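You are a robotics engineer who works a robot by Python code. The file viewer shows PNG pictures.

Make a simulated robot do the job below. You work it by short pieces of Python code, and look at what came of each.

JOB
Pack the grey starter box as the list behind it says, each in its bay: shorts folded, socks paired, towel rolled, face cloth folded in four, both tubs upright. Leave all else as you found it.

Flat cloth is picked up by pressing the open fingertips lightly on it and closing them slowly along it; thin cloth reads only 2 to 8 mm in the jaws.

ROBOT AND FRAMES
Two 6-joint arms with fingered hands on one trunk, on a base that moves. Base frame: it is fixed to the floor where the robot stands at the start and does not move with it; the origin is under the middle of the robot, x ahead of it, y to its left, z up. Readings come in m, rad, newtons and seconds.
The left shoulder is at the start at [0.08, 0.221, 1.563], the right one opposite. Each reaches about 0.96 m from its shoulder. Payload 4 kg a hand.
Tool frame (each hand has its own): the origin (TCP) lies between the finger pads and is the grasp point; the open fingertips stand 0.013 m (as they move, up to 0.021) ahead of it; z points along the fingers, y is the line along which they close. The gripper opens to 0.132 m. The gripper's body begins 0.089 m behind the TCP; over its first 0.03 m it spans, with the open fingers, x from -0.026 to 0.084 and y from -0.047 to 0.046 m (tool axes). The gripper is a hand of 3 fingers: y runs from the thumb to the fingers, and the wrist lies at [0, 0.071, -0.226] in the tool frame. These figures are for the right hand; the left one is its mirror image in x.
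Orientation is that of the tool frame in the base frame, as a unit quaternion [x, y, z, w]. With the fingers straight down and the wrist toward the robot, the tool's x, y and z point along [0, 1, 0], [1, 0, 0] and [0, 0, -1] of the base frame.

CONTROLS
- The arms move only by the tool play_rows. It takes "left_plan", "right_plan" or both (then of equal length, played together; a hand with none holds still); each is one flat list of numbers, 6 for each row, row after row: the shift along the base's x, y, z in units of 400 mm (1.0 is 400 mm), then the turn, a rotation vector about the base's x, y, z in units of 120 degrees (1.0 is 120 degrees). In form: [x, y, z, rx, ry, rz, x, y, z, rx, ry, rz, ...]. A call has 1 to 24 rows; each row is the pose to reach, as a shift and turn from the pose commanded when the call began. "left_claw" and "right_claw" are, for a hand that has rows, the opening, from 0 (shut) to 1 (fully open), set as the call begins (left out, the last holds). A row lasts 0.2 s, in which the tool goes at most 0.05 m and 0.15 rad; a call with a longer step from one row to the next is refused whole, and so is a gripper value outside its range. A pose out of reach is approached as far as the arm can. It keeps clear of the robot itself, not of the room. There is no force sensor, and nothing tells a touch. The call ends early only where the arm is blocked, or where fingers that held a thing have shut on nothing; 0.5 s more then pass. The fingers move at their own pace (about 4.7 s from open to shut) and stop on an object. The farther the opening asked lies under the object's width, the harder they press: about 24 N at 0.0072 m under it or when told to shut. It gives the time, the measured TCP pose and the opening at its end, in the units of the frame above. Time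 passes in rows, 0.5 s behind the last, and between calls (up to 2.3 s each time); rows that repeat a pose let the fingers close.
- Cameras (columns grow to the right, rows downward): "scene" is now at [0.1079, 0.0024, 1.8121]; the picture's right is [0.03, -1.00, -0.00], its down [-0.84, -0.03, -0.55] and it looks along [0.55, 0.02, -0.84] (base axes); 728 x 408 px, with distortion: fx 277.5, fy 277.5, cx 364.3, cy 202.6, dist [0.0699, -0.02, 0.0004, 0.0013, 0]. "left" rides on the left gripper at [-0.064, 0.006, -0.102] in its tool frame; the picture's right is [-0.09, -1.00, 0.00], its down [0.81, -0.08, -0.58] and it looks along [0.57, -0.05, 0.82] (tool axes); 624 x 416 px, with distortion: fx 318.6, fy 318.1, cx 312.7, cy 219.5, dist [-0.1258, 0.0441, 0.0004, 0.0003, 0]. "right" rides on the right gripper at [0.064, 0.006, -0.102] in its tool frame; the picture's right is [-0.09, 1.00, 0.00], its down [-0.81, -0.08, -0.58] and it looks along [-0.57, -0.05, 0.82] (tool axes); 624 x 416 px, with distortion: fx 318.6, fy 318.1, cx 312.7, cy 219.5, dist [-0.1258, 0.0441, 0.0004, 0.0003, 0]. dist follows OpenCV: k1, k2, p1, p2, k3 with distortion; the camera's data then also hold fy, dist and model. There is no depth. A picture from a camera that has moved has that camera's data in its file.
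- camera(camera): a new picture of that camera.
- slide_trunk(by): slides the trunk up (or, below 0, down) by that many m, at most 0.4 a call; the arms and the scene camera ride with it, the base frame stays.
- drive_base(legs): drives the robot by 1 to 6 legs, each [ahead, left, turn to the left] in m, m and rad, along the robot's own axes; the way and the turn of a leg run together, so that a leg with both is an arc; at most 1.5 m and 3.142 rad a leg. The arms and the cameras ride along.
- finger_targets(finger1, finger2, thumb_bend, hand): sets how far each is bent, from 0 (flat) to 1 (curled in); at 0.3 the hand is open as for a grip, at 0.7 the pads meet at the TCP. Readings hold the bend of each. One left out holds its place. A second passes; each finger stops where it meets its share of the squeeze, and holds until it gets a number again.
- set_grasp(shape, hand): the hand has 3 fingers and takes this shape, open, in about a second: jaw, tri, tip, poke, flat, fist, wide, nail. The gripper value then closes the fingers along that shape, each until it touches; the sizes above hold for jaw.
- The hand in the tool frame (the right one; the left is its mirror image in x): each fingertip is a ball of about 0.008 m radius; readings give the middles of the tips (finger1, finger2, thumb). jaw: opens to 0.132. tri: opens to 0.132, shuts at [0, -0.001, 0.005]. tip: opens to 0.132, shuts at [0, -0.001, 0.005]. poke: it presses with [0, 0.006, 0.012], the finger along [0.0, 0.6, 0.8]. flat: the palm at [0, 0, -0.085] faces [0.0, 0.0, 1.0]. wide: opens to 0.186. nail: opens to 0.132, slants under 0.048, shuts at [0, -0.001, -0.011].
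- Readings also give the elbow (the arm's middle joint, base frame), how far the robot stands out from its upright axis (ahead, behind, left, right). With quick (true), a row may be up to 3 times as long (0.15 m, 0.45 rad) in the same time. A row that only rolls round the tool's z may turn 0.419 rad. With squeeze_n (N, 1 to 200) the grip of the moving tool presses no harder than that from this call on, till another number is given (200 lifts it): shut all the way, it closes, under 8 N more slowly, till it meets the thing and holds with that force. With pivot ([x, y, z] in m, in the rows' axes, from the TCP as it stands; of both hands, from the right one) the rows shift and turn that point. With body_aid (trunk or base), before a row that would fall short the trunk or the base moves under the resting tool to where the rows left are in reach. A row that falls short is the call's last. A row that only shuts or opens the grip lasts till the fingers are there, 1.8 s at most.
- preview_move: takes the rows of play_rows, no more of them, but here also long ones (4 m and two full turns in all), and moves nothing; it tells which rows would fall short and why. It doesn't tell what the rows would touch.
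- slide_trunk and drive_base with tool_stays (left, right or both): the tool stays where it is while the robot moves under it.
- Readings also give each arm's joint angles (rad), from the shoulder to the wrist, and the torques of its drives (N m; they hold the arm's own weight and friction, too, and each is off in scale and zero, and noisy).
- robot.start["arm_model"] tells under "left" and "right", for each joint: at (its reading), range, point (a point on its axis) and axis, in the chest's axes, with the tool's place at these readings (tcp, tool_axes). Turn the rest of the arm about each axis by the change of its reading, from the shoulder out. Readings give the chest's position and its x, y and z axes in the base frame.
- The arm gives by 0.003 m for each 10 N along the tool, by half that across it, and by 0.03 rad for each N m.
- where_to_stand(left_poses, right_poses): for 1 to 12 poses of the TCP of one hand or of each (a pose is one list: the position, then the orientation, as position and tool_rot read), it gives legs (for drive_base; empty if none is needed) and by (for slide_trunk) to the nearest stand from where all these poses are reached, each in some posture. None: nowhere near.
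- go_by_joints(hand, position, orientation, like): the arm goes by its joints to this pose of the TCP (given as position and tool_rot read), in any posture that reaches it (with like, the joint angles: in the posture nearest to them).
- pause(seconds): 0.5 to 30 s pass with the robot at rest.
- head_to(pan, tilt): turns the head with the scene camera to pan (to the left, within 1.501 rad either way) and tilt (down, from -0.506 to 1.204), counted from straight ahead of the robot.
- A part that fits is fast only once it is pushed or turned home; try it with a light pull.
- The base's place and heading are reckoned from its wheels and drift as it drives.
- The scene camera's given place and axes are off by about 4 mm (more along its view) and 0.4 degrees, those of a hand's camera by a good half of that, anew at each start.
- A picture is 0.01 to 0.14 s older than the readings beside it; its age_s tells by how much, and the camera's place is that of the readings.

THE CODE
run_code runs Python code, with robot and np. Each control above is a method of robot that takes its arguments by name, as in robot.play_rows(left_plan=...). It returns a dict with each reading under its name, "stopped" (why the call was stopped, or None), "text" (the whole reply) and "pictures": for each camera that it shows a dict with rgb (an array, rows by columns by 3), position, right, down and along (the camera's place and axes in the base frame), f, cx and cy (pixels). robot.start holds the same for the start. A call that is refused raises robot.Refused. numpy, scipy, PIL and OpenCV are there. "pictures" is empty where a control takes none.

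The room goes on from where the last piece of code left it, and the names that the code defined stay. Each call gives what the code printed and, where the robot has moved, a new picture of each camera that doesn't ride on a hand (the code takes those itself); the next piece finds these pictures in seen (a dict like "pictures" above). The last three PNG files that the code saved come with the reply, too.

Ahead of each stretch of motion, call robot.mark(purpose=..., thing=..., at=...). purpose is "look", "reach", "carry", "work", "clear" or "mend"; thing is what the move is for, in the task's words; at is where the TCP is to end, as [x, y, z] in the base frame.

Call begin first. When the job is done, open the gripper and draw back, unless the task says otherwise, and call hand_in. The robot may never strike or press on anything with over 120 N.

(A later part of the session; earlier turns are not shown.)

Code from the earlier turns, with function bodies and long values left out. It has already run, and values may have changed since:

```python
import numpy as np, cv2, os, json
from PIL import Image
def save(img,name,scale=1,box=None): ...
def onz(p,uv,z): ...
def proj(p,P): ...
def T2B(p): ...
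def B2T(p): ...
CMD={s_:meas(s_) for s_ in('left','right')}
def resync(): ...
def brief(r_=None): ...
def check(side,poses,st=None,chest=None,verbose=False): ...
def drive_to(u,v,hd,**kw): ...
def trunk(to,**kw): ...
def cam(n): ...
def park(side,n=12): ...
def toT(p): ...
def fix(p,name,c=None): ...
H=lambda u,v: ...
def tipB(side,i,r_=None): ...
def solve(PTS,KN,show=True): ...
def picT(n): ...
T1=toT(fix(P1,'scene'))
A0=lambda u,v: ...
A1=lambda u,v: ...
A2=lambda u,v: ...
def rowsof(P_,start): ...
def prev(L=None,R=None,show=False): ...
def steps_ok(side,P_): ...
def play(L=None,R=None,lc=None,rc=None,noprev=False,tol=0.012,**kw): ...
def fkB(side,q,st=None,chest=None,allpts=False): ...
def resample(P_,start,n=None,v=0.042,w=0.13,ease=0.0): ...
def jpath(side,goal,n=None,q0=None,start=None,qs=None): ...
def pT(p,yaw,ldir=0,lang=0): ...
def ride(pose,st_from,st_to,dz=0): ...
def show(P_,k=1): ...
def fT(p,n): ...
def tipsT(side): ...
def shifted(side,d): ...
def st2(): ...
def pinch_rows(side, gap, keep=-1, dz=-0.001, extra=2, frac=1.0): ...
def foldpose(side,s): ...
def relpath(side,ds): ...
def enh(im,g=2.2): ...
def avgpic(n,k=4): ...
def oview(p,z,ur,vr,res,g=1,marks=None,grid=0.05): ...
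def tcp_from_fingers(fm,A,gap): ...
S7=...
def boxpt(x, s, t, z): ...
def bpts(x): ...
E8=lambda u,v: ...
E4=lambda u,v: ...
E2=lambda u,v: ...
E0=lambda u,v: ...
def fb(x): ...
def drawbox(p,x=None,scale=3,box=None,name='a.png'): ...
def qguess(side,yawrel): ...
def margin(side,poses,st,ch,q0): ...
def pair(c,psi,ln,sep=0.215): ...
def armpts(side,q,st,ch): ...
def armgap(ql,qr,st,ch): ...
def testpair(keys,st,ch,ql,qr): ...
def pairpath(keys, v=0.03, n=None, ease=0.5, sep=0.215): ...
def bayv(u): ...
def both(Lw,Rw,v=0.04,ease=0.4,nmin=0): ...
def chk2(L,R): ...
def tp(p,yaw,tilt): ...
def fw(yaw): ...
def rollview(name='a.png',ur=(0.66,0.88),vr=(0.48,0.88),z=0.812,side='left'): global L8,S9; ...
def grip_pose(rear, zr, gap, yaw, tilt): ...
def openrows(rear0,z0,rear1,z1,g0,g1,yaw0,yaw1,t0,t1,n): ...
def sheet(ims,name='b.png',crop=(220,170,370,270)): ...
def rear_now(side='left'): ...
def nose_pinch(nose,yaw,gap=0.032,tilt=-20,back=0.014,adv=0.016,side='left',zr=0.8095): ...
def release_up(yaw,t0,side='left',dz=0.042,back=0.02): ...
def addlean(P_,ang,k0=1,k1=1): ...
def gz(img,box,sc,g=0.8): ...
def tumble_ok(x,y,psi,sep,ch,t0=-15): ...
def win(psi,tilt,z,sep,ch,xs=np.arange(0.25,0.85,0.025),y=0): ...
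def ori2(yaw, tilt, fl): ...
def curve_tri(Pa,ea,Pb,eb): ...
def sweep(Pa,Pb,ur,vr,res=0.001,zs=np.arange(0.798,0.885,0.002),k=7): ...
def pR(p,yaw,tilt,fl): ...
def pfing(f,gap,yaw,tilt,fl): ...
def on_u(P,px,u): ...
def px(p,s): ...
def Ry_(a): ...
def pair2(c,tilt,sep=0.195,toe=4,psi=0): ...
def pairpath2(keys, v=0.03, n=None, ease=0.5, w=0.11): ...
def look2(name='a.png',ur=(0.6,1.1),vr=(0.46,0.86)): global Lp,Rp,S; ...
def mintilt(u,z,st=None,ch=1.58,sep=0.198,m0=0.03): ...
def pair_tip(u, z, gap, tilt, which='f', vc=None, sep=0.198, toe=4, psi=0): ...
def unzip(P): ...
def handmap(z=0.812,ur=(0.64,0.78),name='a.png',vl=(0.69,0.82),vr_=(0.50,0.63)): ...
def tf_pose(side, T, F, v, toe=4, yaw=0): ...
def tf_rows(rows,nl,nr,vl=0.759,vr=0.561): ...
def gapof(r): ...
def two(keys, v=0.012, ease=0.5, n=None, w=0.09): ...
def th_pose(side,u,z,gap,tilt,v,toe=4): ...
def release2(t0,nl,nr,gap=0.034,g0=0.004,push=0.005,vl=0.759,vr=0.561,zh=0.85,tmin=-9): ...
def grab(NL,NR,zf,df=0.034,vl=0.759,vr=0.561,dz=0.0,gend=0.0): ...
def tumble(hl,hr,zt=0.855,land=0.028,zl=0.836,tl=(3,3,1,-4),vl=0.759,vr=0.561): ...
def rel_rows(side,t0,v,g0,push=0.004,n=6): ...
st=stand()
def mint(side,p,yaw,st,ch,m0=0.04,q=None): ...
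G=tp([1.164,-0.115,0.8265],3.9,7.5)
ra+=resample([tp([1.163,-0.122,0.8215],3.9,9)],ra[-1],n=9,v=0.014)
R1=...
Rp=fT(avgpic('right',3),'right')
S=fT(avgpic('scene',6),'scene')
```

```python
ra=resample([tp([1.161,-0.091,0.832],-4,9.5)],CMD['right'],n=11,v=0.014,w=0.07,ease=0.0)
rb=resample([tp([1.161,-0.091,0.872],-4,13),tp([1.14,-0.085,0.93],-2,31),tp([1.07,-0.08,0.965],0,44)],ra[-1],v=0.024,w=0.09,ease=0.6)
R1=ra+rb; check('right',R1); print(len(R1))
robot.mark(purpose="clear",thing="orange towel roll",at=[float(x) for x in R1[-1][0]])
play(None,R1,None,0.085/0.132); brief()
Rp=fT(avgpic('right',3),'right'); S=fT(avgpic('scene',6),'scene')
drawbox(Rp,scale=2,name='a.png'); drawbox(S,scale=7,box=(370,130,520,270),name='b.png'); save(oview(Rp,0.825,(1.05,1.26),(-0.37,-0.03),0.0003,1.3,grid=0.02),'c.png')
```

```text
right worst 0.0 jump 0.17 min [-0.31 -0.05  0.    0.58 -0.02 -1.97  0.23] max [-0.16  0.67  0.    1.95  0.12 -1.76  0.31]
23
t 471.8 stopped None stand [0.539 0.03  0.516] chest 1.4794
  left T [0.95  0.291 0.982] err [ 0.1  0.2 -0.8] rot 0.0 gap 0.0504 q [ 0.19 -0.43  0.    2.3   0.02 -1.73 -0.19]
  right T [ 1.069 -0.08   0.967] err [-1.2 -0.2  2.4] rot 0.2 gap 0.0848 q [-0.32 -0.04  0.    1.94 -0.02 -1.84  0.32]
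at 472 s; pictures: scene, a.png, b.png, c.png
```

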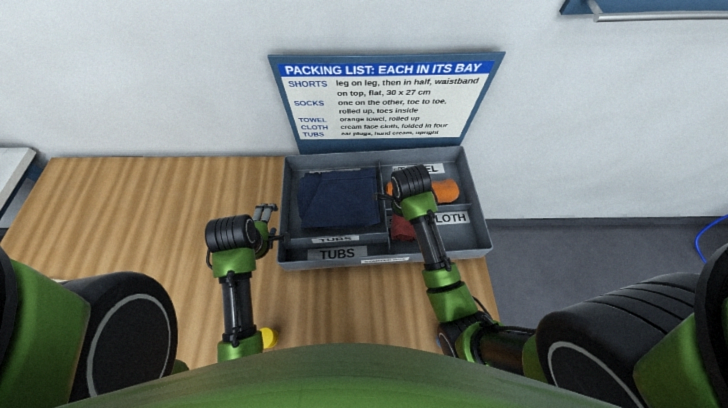

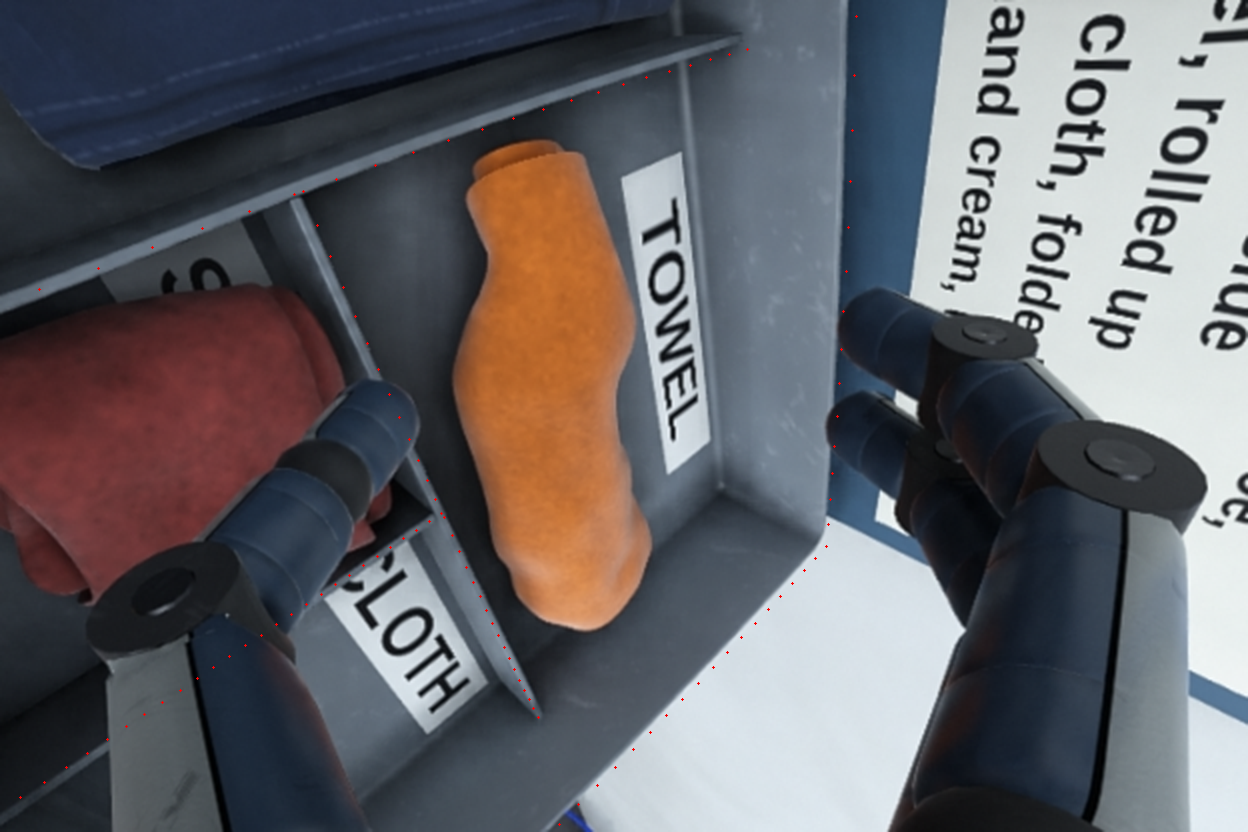

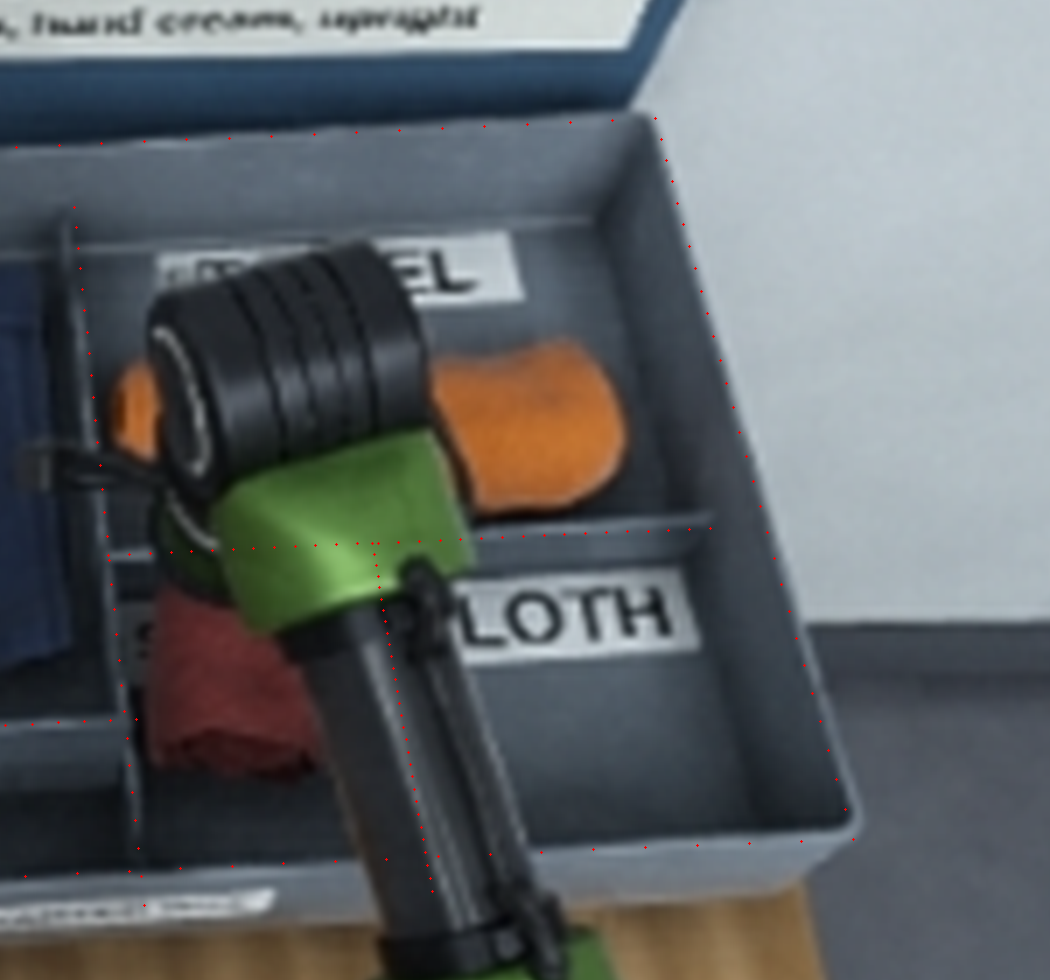

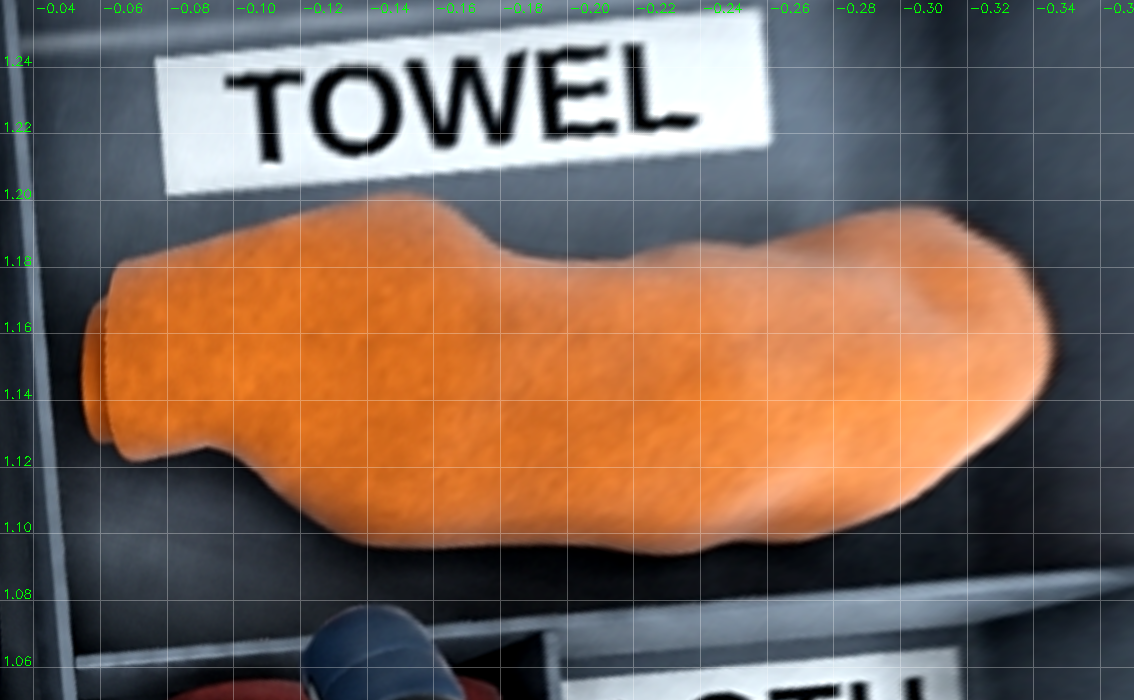

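```python
def foot(p,st_,name):
    im=np.array(Image.fromarray(enh(p['rgb'],1.3)).resize((728*2,408*2),Image.LANCZOS))
    for z in (0.0,):
        pts=[(st_[0]+a,st_[1]+b,z) for a in np.linspace(-0.3,0.3,25) for b in (-0.31,0.31)]+[(st_[0]+a,st_[1]+b,z) for b in np.linspace(-0.31,0.31,25) for a in (-0.3,0.3)]
        for q in (proj(p,np.array(pts))+0.5)*2:
            if abs(q).max()<5000: cv2.circle(im,(int(q[0]),int(q[1])),2,(255,0,0),-1)
    Image.fromarray(im).save(name)
foot(T1,(0.25,1.04),'a.png'); foot(S7,(0.25,1.04),'b.png')
```

```text
at 472 s; pictures: a.png, b.png
```

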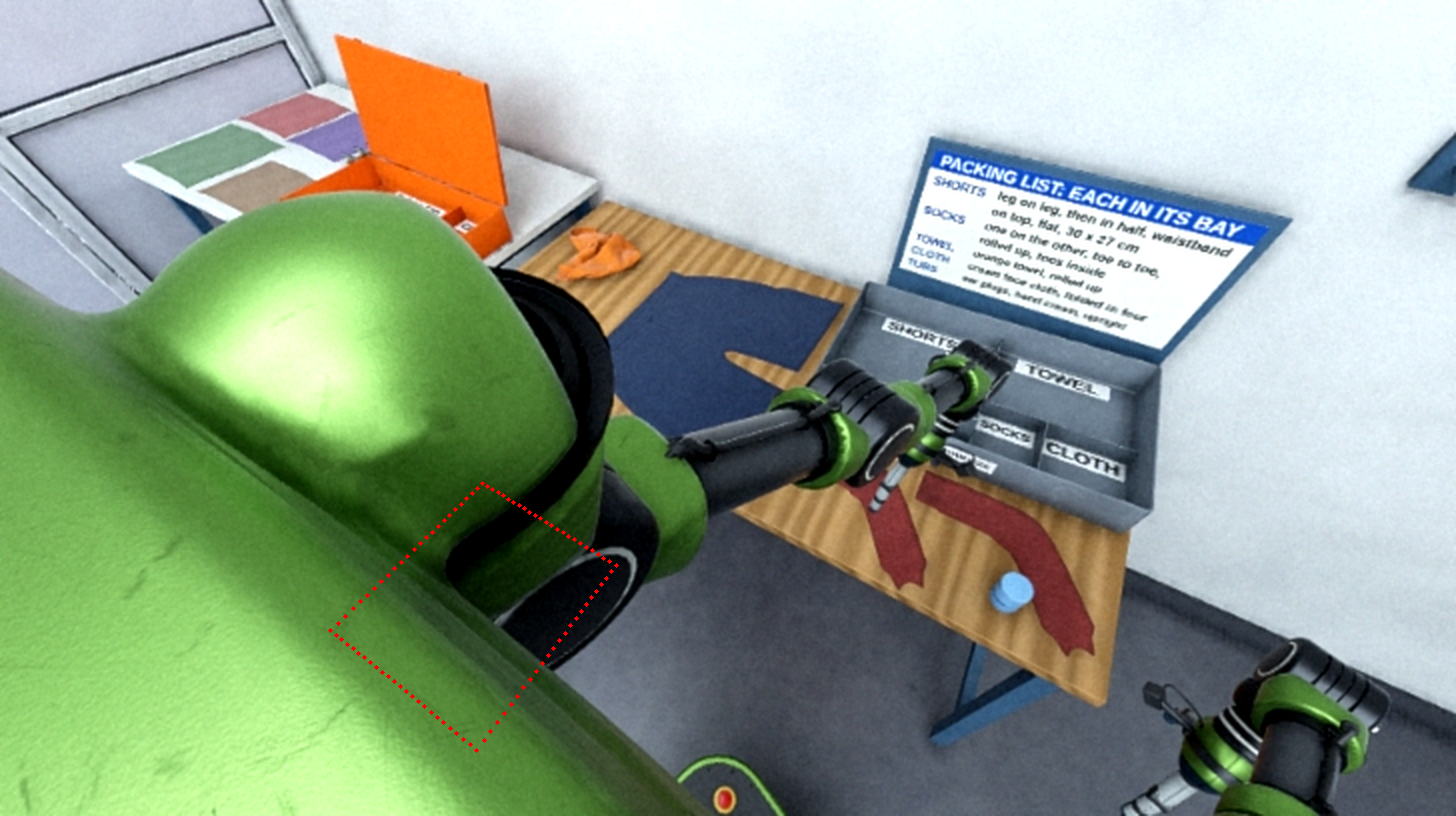

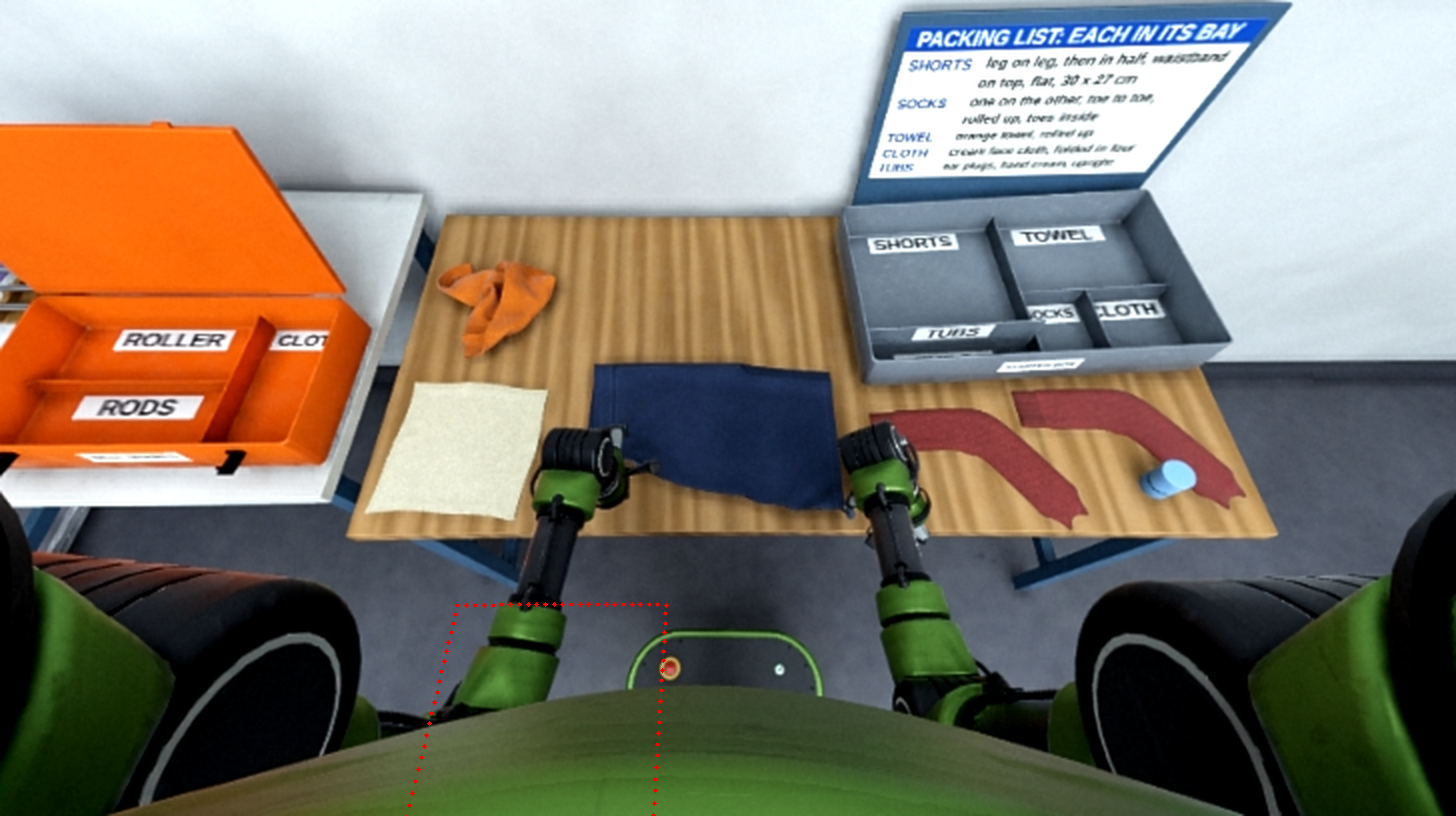

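```python
print('foot',onz(S7,np.array([515/2,585/2]),0.0),onz(S7,np.array([1018/2,587/2]),0.0),'base front',onz(S7,np.array([725/2,630/2]),0.25),onz(S7,np.array([725/2,630/2]),0.35))
for ch in (1.5874,1.56,1.54):
    print(ch,[(u,z,mintilt(u,z,(0.25,1.04,0),ch)) for u,z in((0.715,0.8145),(0.72,0.87),(0.76,0.955),(0.72,0.92),(0.66,0.86),(0.63,0.825))])
def best_fl(side,p,yaw,st,ch,tilt=0,m0=0.04):
    q=np.array([0,0,0,1.3,0,-1.5,0.0]); 
    # walk in from yaw 0
    for y_ in np.linspace(0,yaw,7): q=margin(side,[pR(p,y_,tilt,20*np.sign(yaw)*abs(y_/yaw))],st,ch,q)[1][0]
    ok=[]
    for fl in range(40,-21,-2):
        m,a=margin(side,[pR(p,yaw,tilt,fl*np.sign(yaw))],st,ch,q); q=a[0]
        if m>m0: ok.append(fl)
    return (min(ok),max(ok)) if ok else None
for yaw in (90,-90):
    print('pick',yaw,[best_fl('right',p,yaw,(0.25,1.04,0),1.5874) for p in([0.69,1.04,0.8145],[0.69,1.04,0.96],[0.69,0.9,1.06])])
    for su in (0.38,0.42,0.48):
        for ch in (1.5874,1.52):
            print(' place',yaw,su,ch,[best_fl('right',p,yaw+3.9,(su,0.03,0),ch) for p in([0.98,-0.33,1.05],[0.98,-0.33,0.94],[0.975,-0.21,0.84])])
```

```text
foot [0.604 1.19  0.   ] [ 0.619 -0.338 -0.   ] base front [0.456 0.55  0.25 ] [0.447 0.55  0.35 ]
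1.5874 [(0.715, 0.8145, 0), (0.72, 0.87, -10), (0.76, 0.955, 17), (0.72, 0.92, 11), (0.66, 0.86, -3), (0.63, 0.825, -16)]
1.56 [(0.715, 0.8145, -6), (0.72, 0.87, 5), (0.76, 0.955, 23), (0.72, 0.92, 17), (0.66, 0.86, 6), (0.63, 0.825, -4)]
1.54 [(0.715, 0.8145, -10), (0.72, 0.87, 11), (0.76, 0.955, 26), (0.72, 0.92, 21), (0.66, 0.86, 10), (0.63, 0.825, 2)]
pick 90 [None, (4, 40), (12, 40)]
 place 90 0.38 1.5874 [None, None, (4, 40)]
 place 90 0.38 1.52 [None, (-20, 40), None]
 place 90 0.42 1.5874 [None, (-20, 40), None]
 place 90 0.42 1.52 [(-20, 40), (-20, 40), (-18, 40)]
 place 90 0.48 1.5874 [(-20, 40), (-20, 40), (-18, 40)]
 place 90 0.48 1.52 [(-20, 40), (-20, 40), (-20, 40)]
pick -90 [None, (-20, 40), (-14, 40)]
 place -90 0.38 1.5874 [None, None, (10, 40)]
 place -90 0.38 1.52 [None, (-16, 40), None]
 place -90 0.42 1.5874 [None, (-14, 40), None]
 place -90 0.42 1.52 [(22, 40), (-20, 40), (-16, 40)]
 place -90 0.48 1.5874 [(16, 40), (-20, 40), (-14, 40)]
 place -90 0.48 1.52 [(30, 40), (6, 40), (-20, 40)]
at 472 s; pictures: none, as the robot has not moved
```

```python
def solve(side,pose,st,ch,tries=12):
    best=None; rng=np.random.default_rng(0)
    for k in range(tries):
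        q=np.array([0,0.2,0,1.2,0,-1.5,0.0])+ (rng.normal(size=7)*[0.3,0.2,0,0.3,0.6,0.3,1.0] if k else 0)
        m,a=margin(side,[pose],st,ch,q)
        if a[0][5]<0 and abs(a[0][4])<1.9 and (best is None or m>best[0]+1e-3): best=(m,a[0])
    return best
for yaw in (90,-90):
  for ch in (1.5874,1.55,1.52):
    for su in (0.27,0.30):
        b=solve('right',pR([0.69,1.04,0.8145],yaw,0,0),(su,1.04,0),ch); print(yaw,ch,su,round(b[0],2),np.round(b[1],2))
```

```text
90 1.5874 0.27 0.14 [-0.72  0.37  0.    0.64 -0.5  -1.53 -0.7 ]
90 1.5874 0.3 0.2 [-0.76  0.28  0.    0.8  -0.48 -1.6  -0.69]
90 1.55 0.27 0.25 [-0.72  0.28  0.    0.93 -0.51 -1.69 -0.79]
90 1.55 0.3 0.26 [-0.76  0.2   0.    1.03 -0.49 -1.74 -0.76]
90 1.52 0.27 0.21 [-0.72  0.23  0.    1.09 -0.52 -1.79 -0.85]
90 1.52 0.3 0.17 [-0.76  0.16  0.    1.18 -0.5  -1.83 -0.82]
-90 1.5874 0.27 0.3 [-0.42  0.09  0.    1.05  0.79 -0.98  1.59]
-90 1.5874 0.3 0.34 [-0.46  0.01  0.    1.15  0.78 -0.97  1.64]
-90 1.55 0.27 0.38 [-0.42  0.03  0.    1.24  0.73 -1.08  1.7 ]
-90 1.55 0.3 0.41 [-0.46 -0.04  0.    1.33  0.72 -1.06  1.74]
-90 1.52 0.27 0.43 [-0.42  0.    0.    1.37  0.7  -1.15  1.77]
-90 1.52 0.3 0.46 [-0.46 -0.07  0.    1.45  0.69 -1.13  1.81]
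at 472 s; pictures: none, as the robot has not moved
```

```python
robot.mark(purpose="reach",thing="cream face cloth",at=[float(x) for x in T2B([0.715,0.94,0.8165])])
trunk(1.57); r=drive_to(0.26,1.04,0); print(r['stopped']); cam('right'); resync(); brief()
S=fT(avgpic('scene',6),'scene'); Lp=fT(avgpic('left',2),'left'); Rp=fT(avgpic('right',2),'right')
save(oview(S,0.802,(0.53,0.92),(0.84,1.26),0.0004,1.0,grid=0.05),'b.png')
```

```text
None
t 479.1 stopped None stand [0.252 1.03  0.688] chest 1.57
  left T [0.664 1.293 1.073] err [0. 0. 0.] rot 0.0 gap 0.0504 q [ 0.19 -0.43  0.    2.3   0.02 -1.73 -0.19]
  right T [0.784 0.922 1.057] err [0. 0. 0.] rot 0.0 gap 0.0848 q [-0.32 -0.04  0.    1.94 -0.02 -1.83  0.32]
at 479 s; pictures: scene, b.png
```

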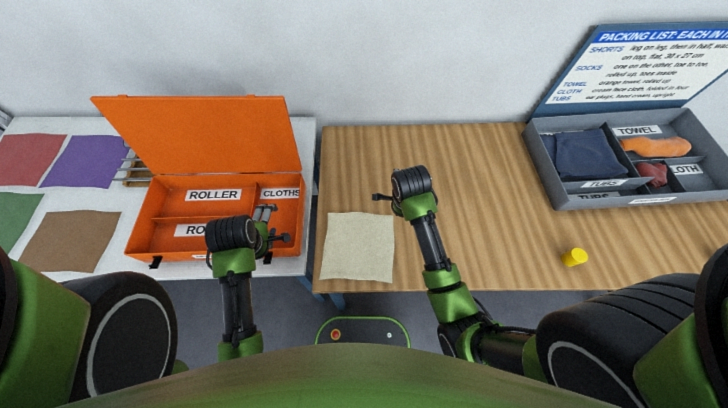

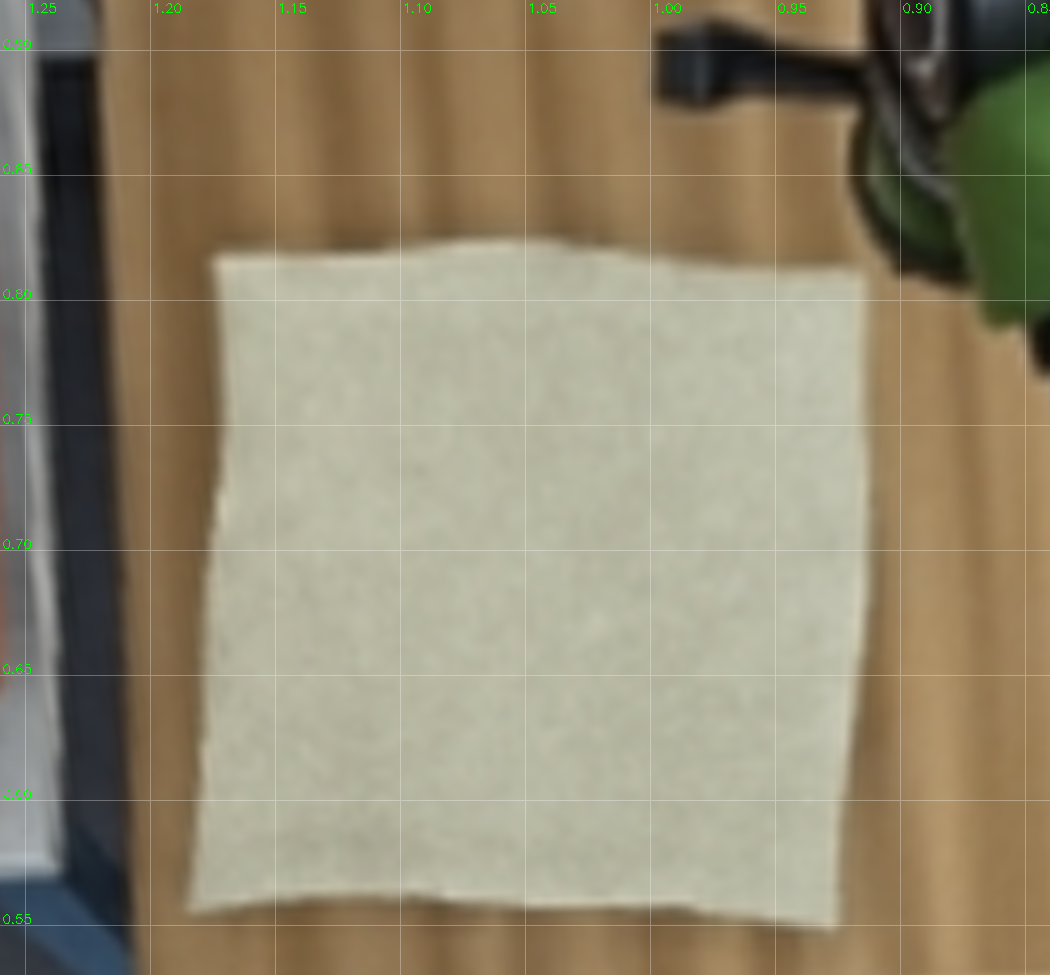

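```python
H=pair2([0.686,1.0445,0.875],8,0.198,4,-2)
print([np.round(B2T(h[0]),3) for h in H])
Lw=[tp([0.67,1.22,0.97],0,30),H[0]]; Rw=[tp([0.735,0.93,0.96],0,28),H[1]]
n=max(len(resample(Lw,CMD['left'],v=0.035,w=0.1,ease=0.7)),len(resample(Rw,CMD['right'],v=0.035,w=0.1,ease=0.7)))
L1=resample(Lw,CMD['left'],n=n,v=0.035,w=0.1,ease=0.7); R1=resample(Rw,CMD['right'],n=n,v=0.035,w=0.1,ease=0.7); chk2(L1,R1)
```

```text
[array([0.689, 1.143, 0.875]), array([0.683, 0.946, 0.875])]
left worst 0.0 jump 0.13 min [-0.25 -0.43  0.    1.31 -0.   -1.96 -0.15] max [ 0.15  0.1   0.    2.28  0.17 -1.75  0.19]
right worst 0.0 jump 0.08 min [-0.32 -0.05  0.    1.34 -0.01 -1.93  0.32] max [-0.29  0.08  0.    1.93  0.24 -1.84  0.35]
arm gap 0.041 rows 11
at 479 s; pictures: none, as the robot has not moved
```

```python
robot.mark(purpose="reach",thing="cream face cloth",at=[float(x) for x in T2B([0.683,0.946,0.8165])])
play(L1,R1,0.05/0.132,0.05/0.132); brief()
Lp=fT(avgpic('left',3),'left'); Rp=fT(avgpic('right',3),'right'); S=fT(avgpic('scene',6),'scene')
handmap(0.803,(0.53,0.85),'a.png',vl=(1.08,1.21),vr_=(0.88,1.01))
im=Image.open('a.png'); im.resize((im.width*6//10,im.height*6//10),Image.LANCZOS).save('a.png')
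save(np.hstack([Lp['rgb'],Rp['rgb']]),'b.png')
```

```text
t 481.7 stopped None stand [0.252 1.03  0.688] chest 1.57
  left T [0.689 1.145 0.875] err [-0.7  1.2  0.5] rot 0.3 gap 0.0504 q [-0.24  0.09  0.    1.32  0.16 -1.95  0.18]
  right T [0.682 0.946 0.875] err [-0.8  0.5  0.3] rot 0.3 gap 0.0493 q [-0.3   0.08  0.    1.34  0.24 -1.92  0.33]
at 482 s; pictures: scene, a.png, b.png
```

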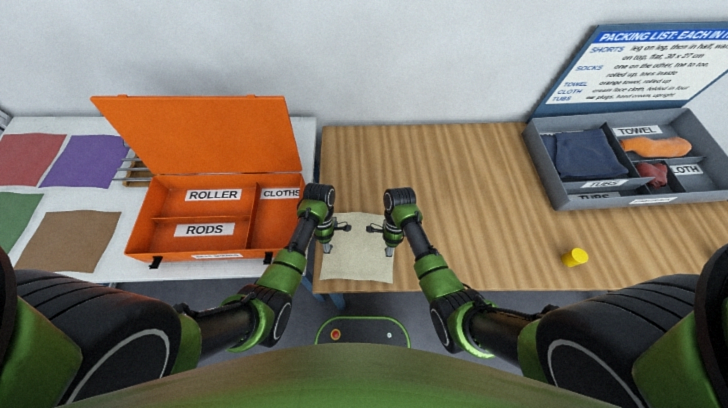

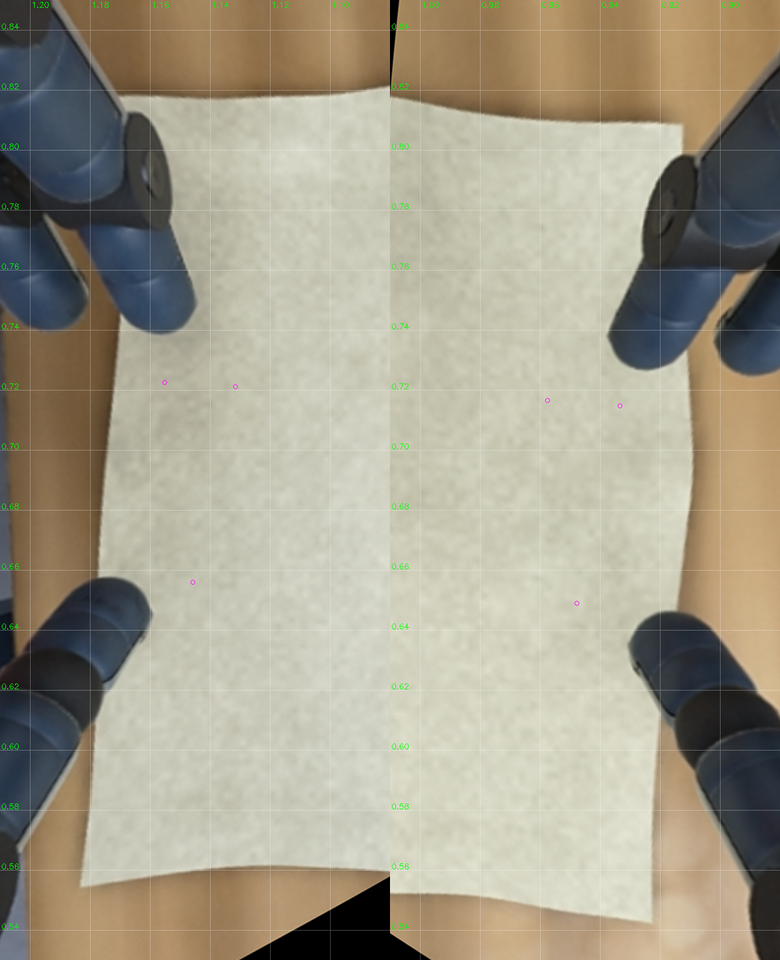

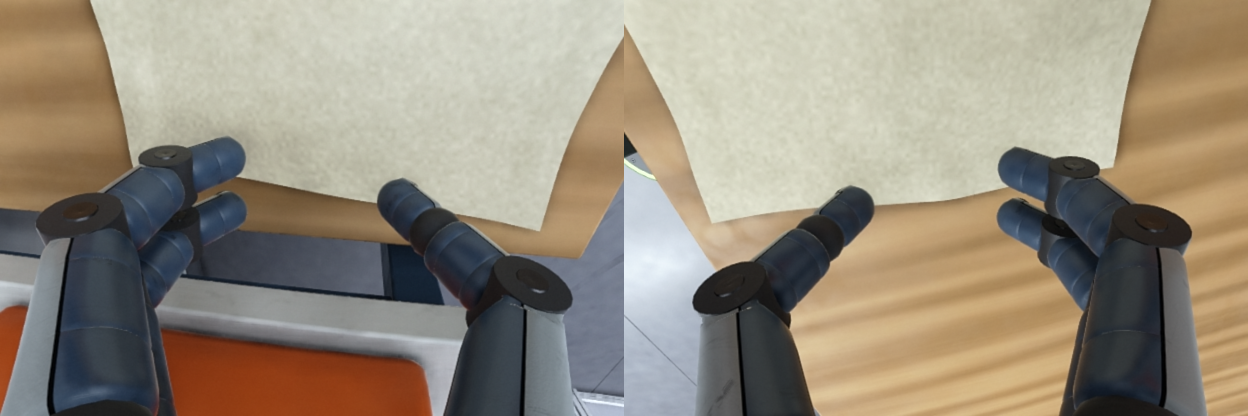

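```python
c=[0.6855,1.042]; psi=-2.6
L1,R1=pairpath2([(0.686,1.0445,0.875,8,0.198,4,-2),(c[0],c[1],0.835,1.5,0.198,3.5,psi),(c[0],c[1],0.816,0,0.198,3,psi)],v=0.016,ease=0.7)
chk2(L1,R1); play(L1,R1); brief(); print(tipsT('left'),tipsT('right'))
Lp=fT(avgpic('left',2),'left'); Rp=fT(avgpic('right',2),'right'); save(np.hstack([gz(Lp['rgb'],(100,0,520,320),2),gz(Rp['rgb'],(104,0,524,320),2)]),'a.png')
```

```text
left worst 0.0 jump 0.11 min [-0.25  0.12  0.    0.83  0.17 -1.95  0.15] max [-0.24  0.3   0.    1.27  0.17 -1.81  0.18]
right worst 0.0 jump 0.1 min [-0.28  0.09  0.    0.89  0.25 -1.92  0.28] max [-0.27  0.26  0.    1.29  0.26 -1.8   0.33]
arm gap 0.037 rows 6
t 483.5 stopped None stand [0.252 1.03  0.688] chest 1.5702
  left T [0.69  1.142 0.817] err [-0.1  0.8  1.2] rot 0.4 gap 0.0504 q [-0.24  0.29  0.    0.85  0.16 -1.81  0.15]
  right T [0.681 0.944 0.817] err [-0.3  1.   1.3] rot 0.4 gap 0.0498 q [-0.28  0.26  0.    0.89  0.26 -1.8   0.28]
[array([0.722, 1.128, 0.813]), array([0.723, 1.152, 0.812]), array([0.656, 1.143, 0.813])] [array([0.715, 0.955, 0.813]), array([0.713, 0.931, 0.812]), array([0.647, 0.946, 0.813])]
at 484 s; pictures: scene, a.png
```

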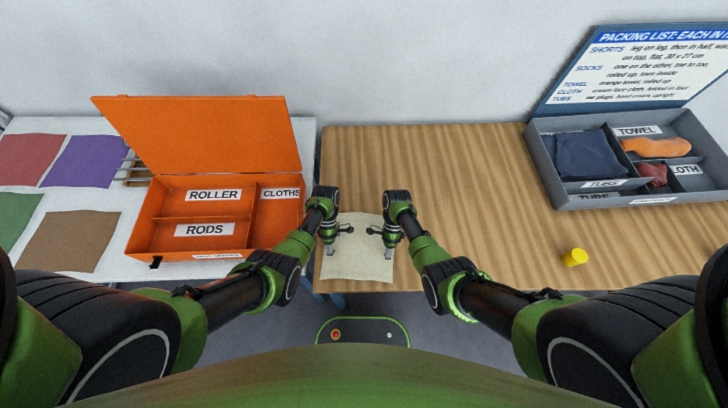

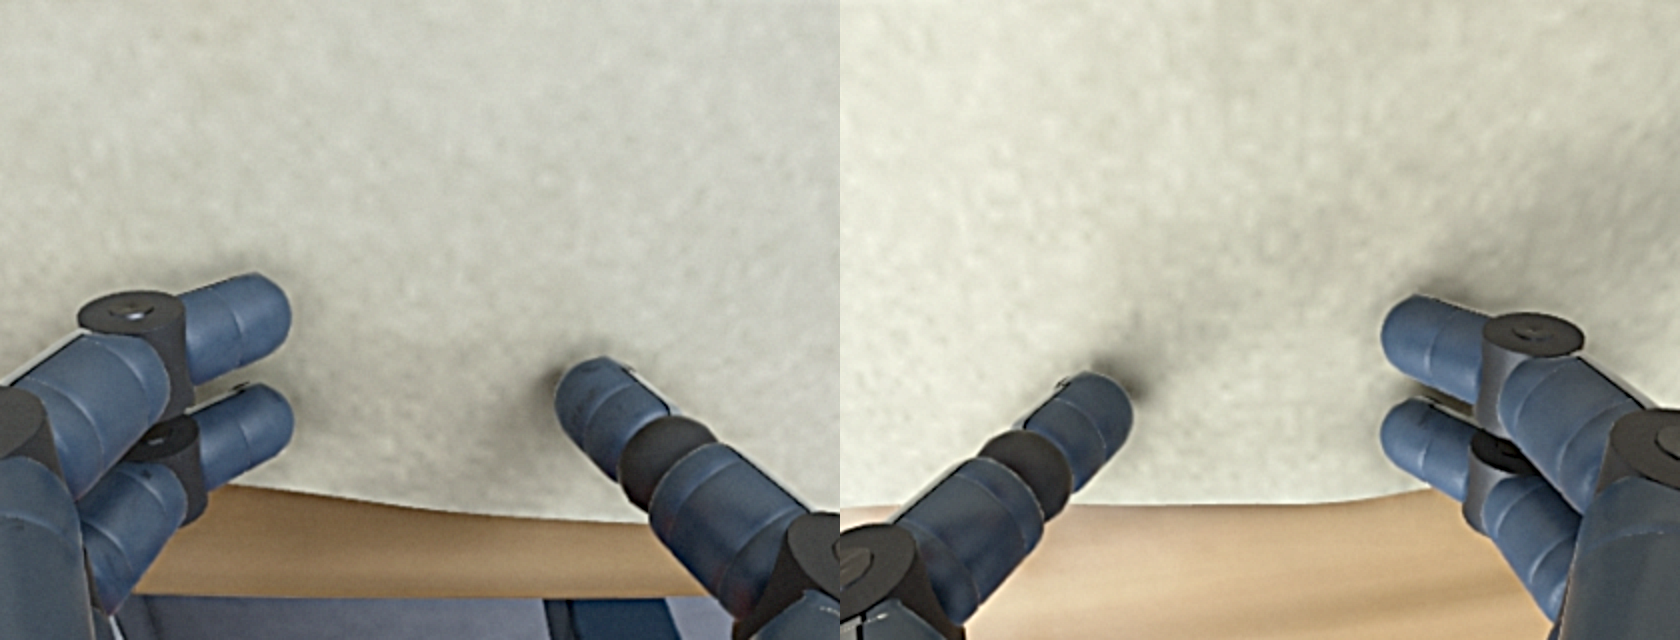

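```python
La=pinch_rows('left',0.05,keep=0,dz=-0.0022,extra=2); Ra=pinch_rows('right',0.05,keep=0,dz=-0.0022,extra=2)
# settle the press first, then shut
play(La[:2],Ra[:2]); play(La[2:]+La[-2:],Ra[2:]+Ra[-2:],0,0); brief(); print(tipsT('left'),tipsT('right'))
Lp=fT(avgpic('left',2),'left'); Rp=fT(avgpic('right',2),'right'); save(np.hstack([gz(Lp['rgb'],(100,0,520,320),2),gz(Rp['rgb'],(104,0,524,320),2)]),'a.png')
S=fT(avgpic('scene',6),'scene'); save(oview(S,0.802,(0.53,0.92),(0.84,1.26),0.0005,1.0,grid=0.05),'b.png')
```

```text
t 489.5 stopped None stand [0.252 1.03  0.688] chest 1.5701
  left T [0.69  1.141 0.816] err [-0.1  0.1  1.7] rot 0.2 gap 0.0073 q [-0.24  0.3   0.    0.83  0.16 -1.8   0.15]
  right T [0.681 0.945 0.816] err [-0.2  1.7  2.3] rot 0.4 gap 0.0048 q [-0.28  0.27  0.    0.88  0.26 -1.8   0.28]
[array([0.704, 1.129, 0.811]), array([0.709, 1.152, 0.811]), array([0.687, 1.141, 0.812])] [array([0.691, 0.956, 0.812]), array([0.69 , 0.932, 0.812]), array([0.672, 0.945, 0.814])]
at 490 s; pictures: scene, a.png, b.png
```

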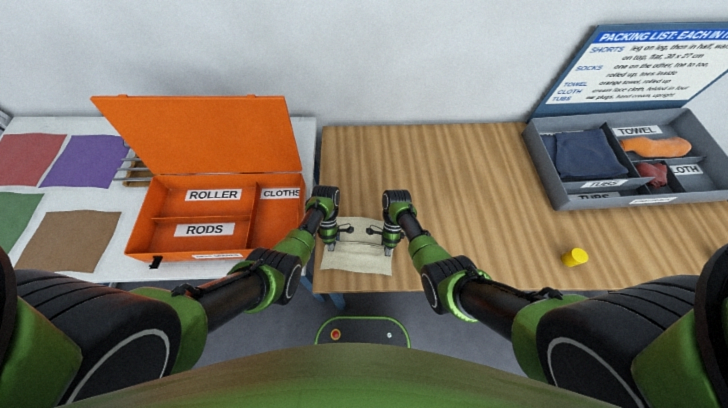

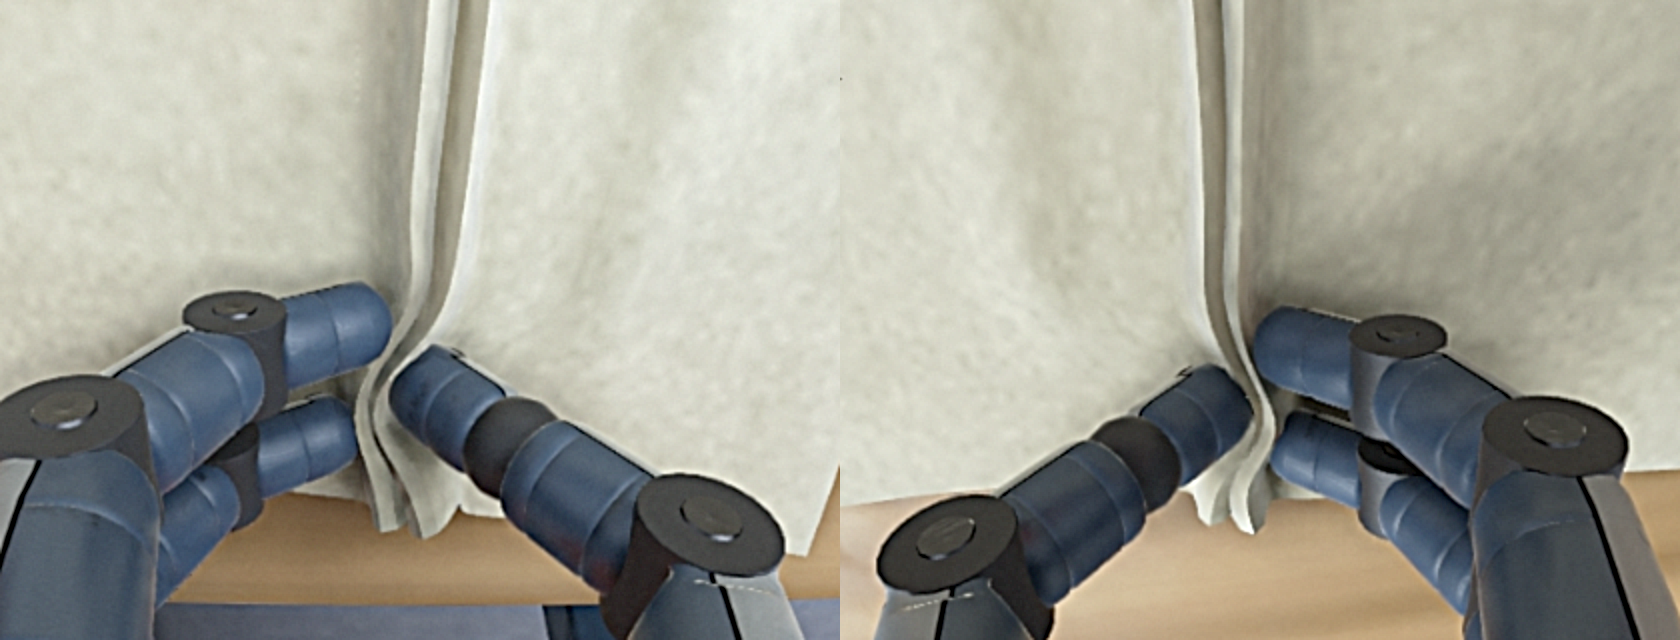

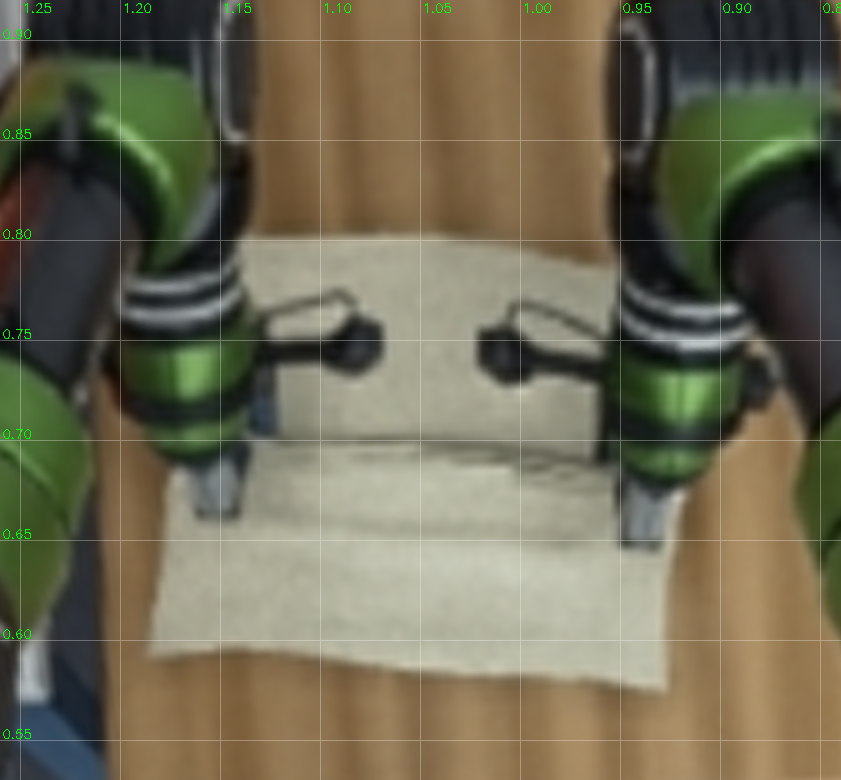

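```python
keys=[(0.6855,1.042,0.8138,0,0.198,3,psi),(0.692,1.042,0.85,3,0.199,3.5,psi),(0.725,1.042,0.905,15,0.2,4,psi),(0.765,1.041,0.937,21,0.2,4,psi)]
L1,R1=pairpath2(keys,v=0.02,ease=0.7); chk2(L1,R1)
robot.mark(purpose="work",thing="cream face cloth: first fold",at=[float(x) for x in T2B([0.655,0.943,0.825])])
play(L1,R1); brief()
Lp=fT(avgpic('left',2),'left'); Rp=fT(avgpic('right',2),'right'); save(np.hstack([Lp['rgb'],Rp['rgb']]),'a.png')
S=fT(avgpic('scene',6),'scene'); save(gz(S['rgb'],(295,165,425,290),7),'b.png')
```

```text
left worst 0.0 jump 0.11 min [-0.25  0.11  0.    0.87  0.12 -1.94  0.15] max [-0.23  0.28  0.    1.45  0.17 -1.83  0.17]
right worst 0.0 jump 0.11 min [-0.28  0.08  0.    0.92  0.16 -1.92  0.28] max [-0.27  0.24  0.    1.49  0.26 -1.82  0.33]
arm gap 0.038 rows 11
t 492.2 stopped None stand [0.252 1.03  0.688] chest 1.57
  left T [0.768 1.141 0.937] err [-1.1  0.1 -0.2] rot 0.2 gap 0.0069 q [-0.22  0.14  0.    1.46  0.11 -1.91  0.15]
  right T [0.759 0.942 0.938] err [-1.   1.1  0.5] rot 0.2 gap 0.0046 q [-0.28  0.11  0.    1.49  0.16 -1.89  0.33]
at 493 s; pictures: scene, a.png, b.png
```

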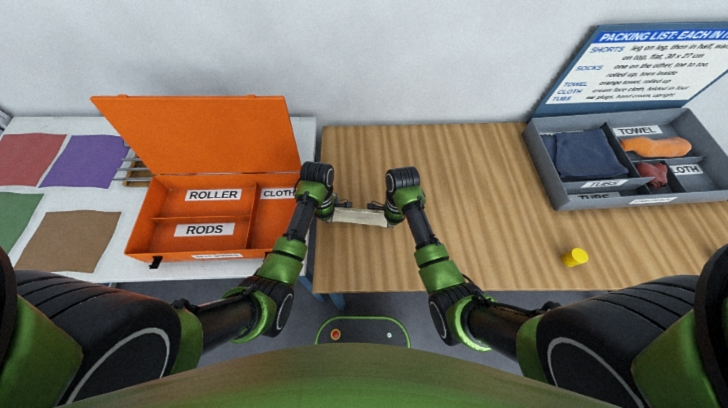

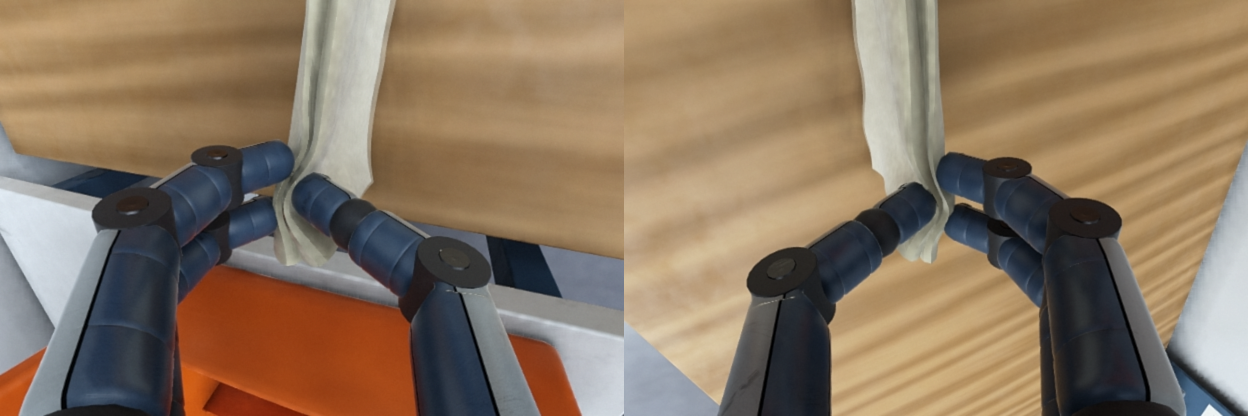

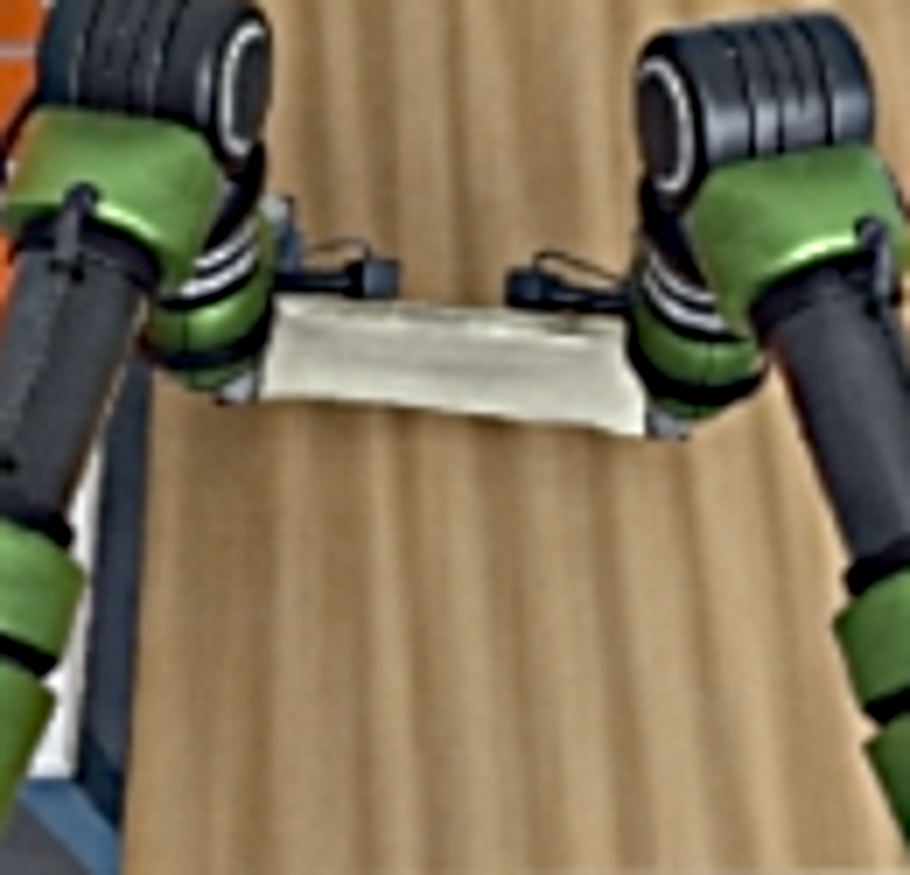

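```python
keys=[(0.765,1.041,0.937,21,0.2,4,psi),(0.752,1.0415,0.914,20,0.2,4,psi),(0.715,1.043,0.889,20,0.2,4,psi),(0.675,1.044,0.856,21,0.2,4,psi),(0.642,1.045,0.830,22,0.2,4,psi),(0.625,1.045,0.823,22,0.2,4,psi)]
L1,R1=pairpath2(keys,v=0.016,ease=0.6); chk2(L1,R1)
play(L1,R1); brief()
Lp=fT(avgpic('left',2),'left'); Rp=fT(avgpic('right',2),'right'); save(np.hstack([Lp['rgb'],Rp['rgb']]),'a.png')
S=fT(avgpic('scene',6),'scene'); save(oview(S,0.802,(0.53,0.92),(0.84,1.26),0.0005,1.0,grid=0.05),'b.png')
```

```text
left worst 0.0 jump 0.03 min [-0.33 -0.17  0.    1.41  0.12 -1.9   0.16] max [-0.23  0.14  0.    1.45  0.14 -1.57  0.21]
right worst 0.0 jump 0.04 min [-0.42 -0.18  0.    1.44  0.17 -1.89  0.32] max [-0.27  0.11  0.    1.47  0.19 -1.54  0.41]
arm gap 0.043 rows 16
t 497.2 stopped None stand [0.252 1.03  0.688] chest 1.57
  left T [0.629 1.145 0.823] err [-0.1  0.4  0.3] rot 0.3 gap 0.0067 q [-0.31 -0.16  0.    1.44  0.13 -1.57  0.2 ]
  right T [0.62  0.947 0.824] err [-0.7  1.8  1.2] rot 0.2 gap 0.0046 q [-0.43 -0.17  0.    1.45  0.19 -1.54  0.41]
at 497 s; pictures: scene, a.png, b.png
```

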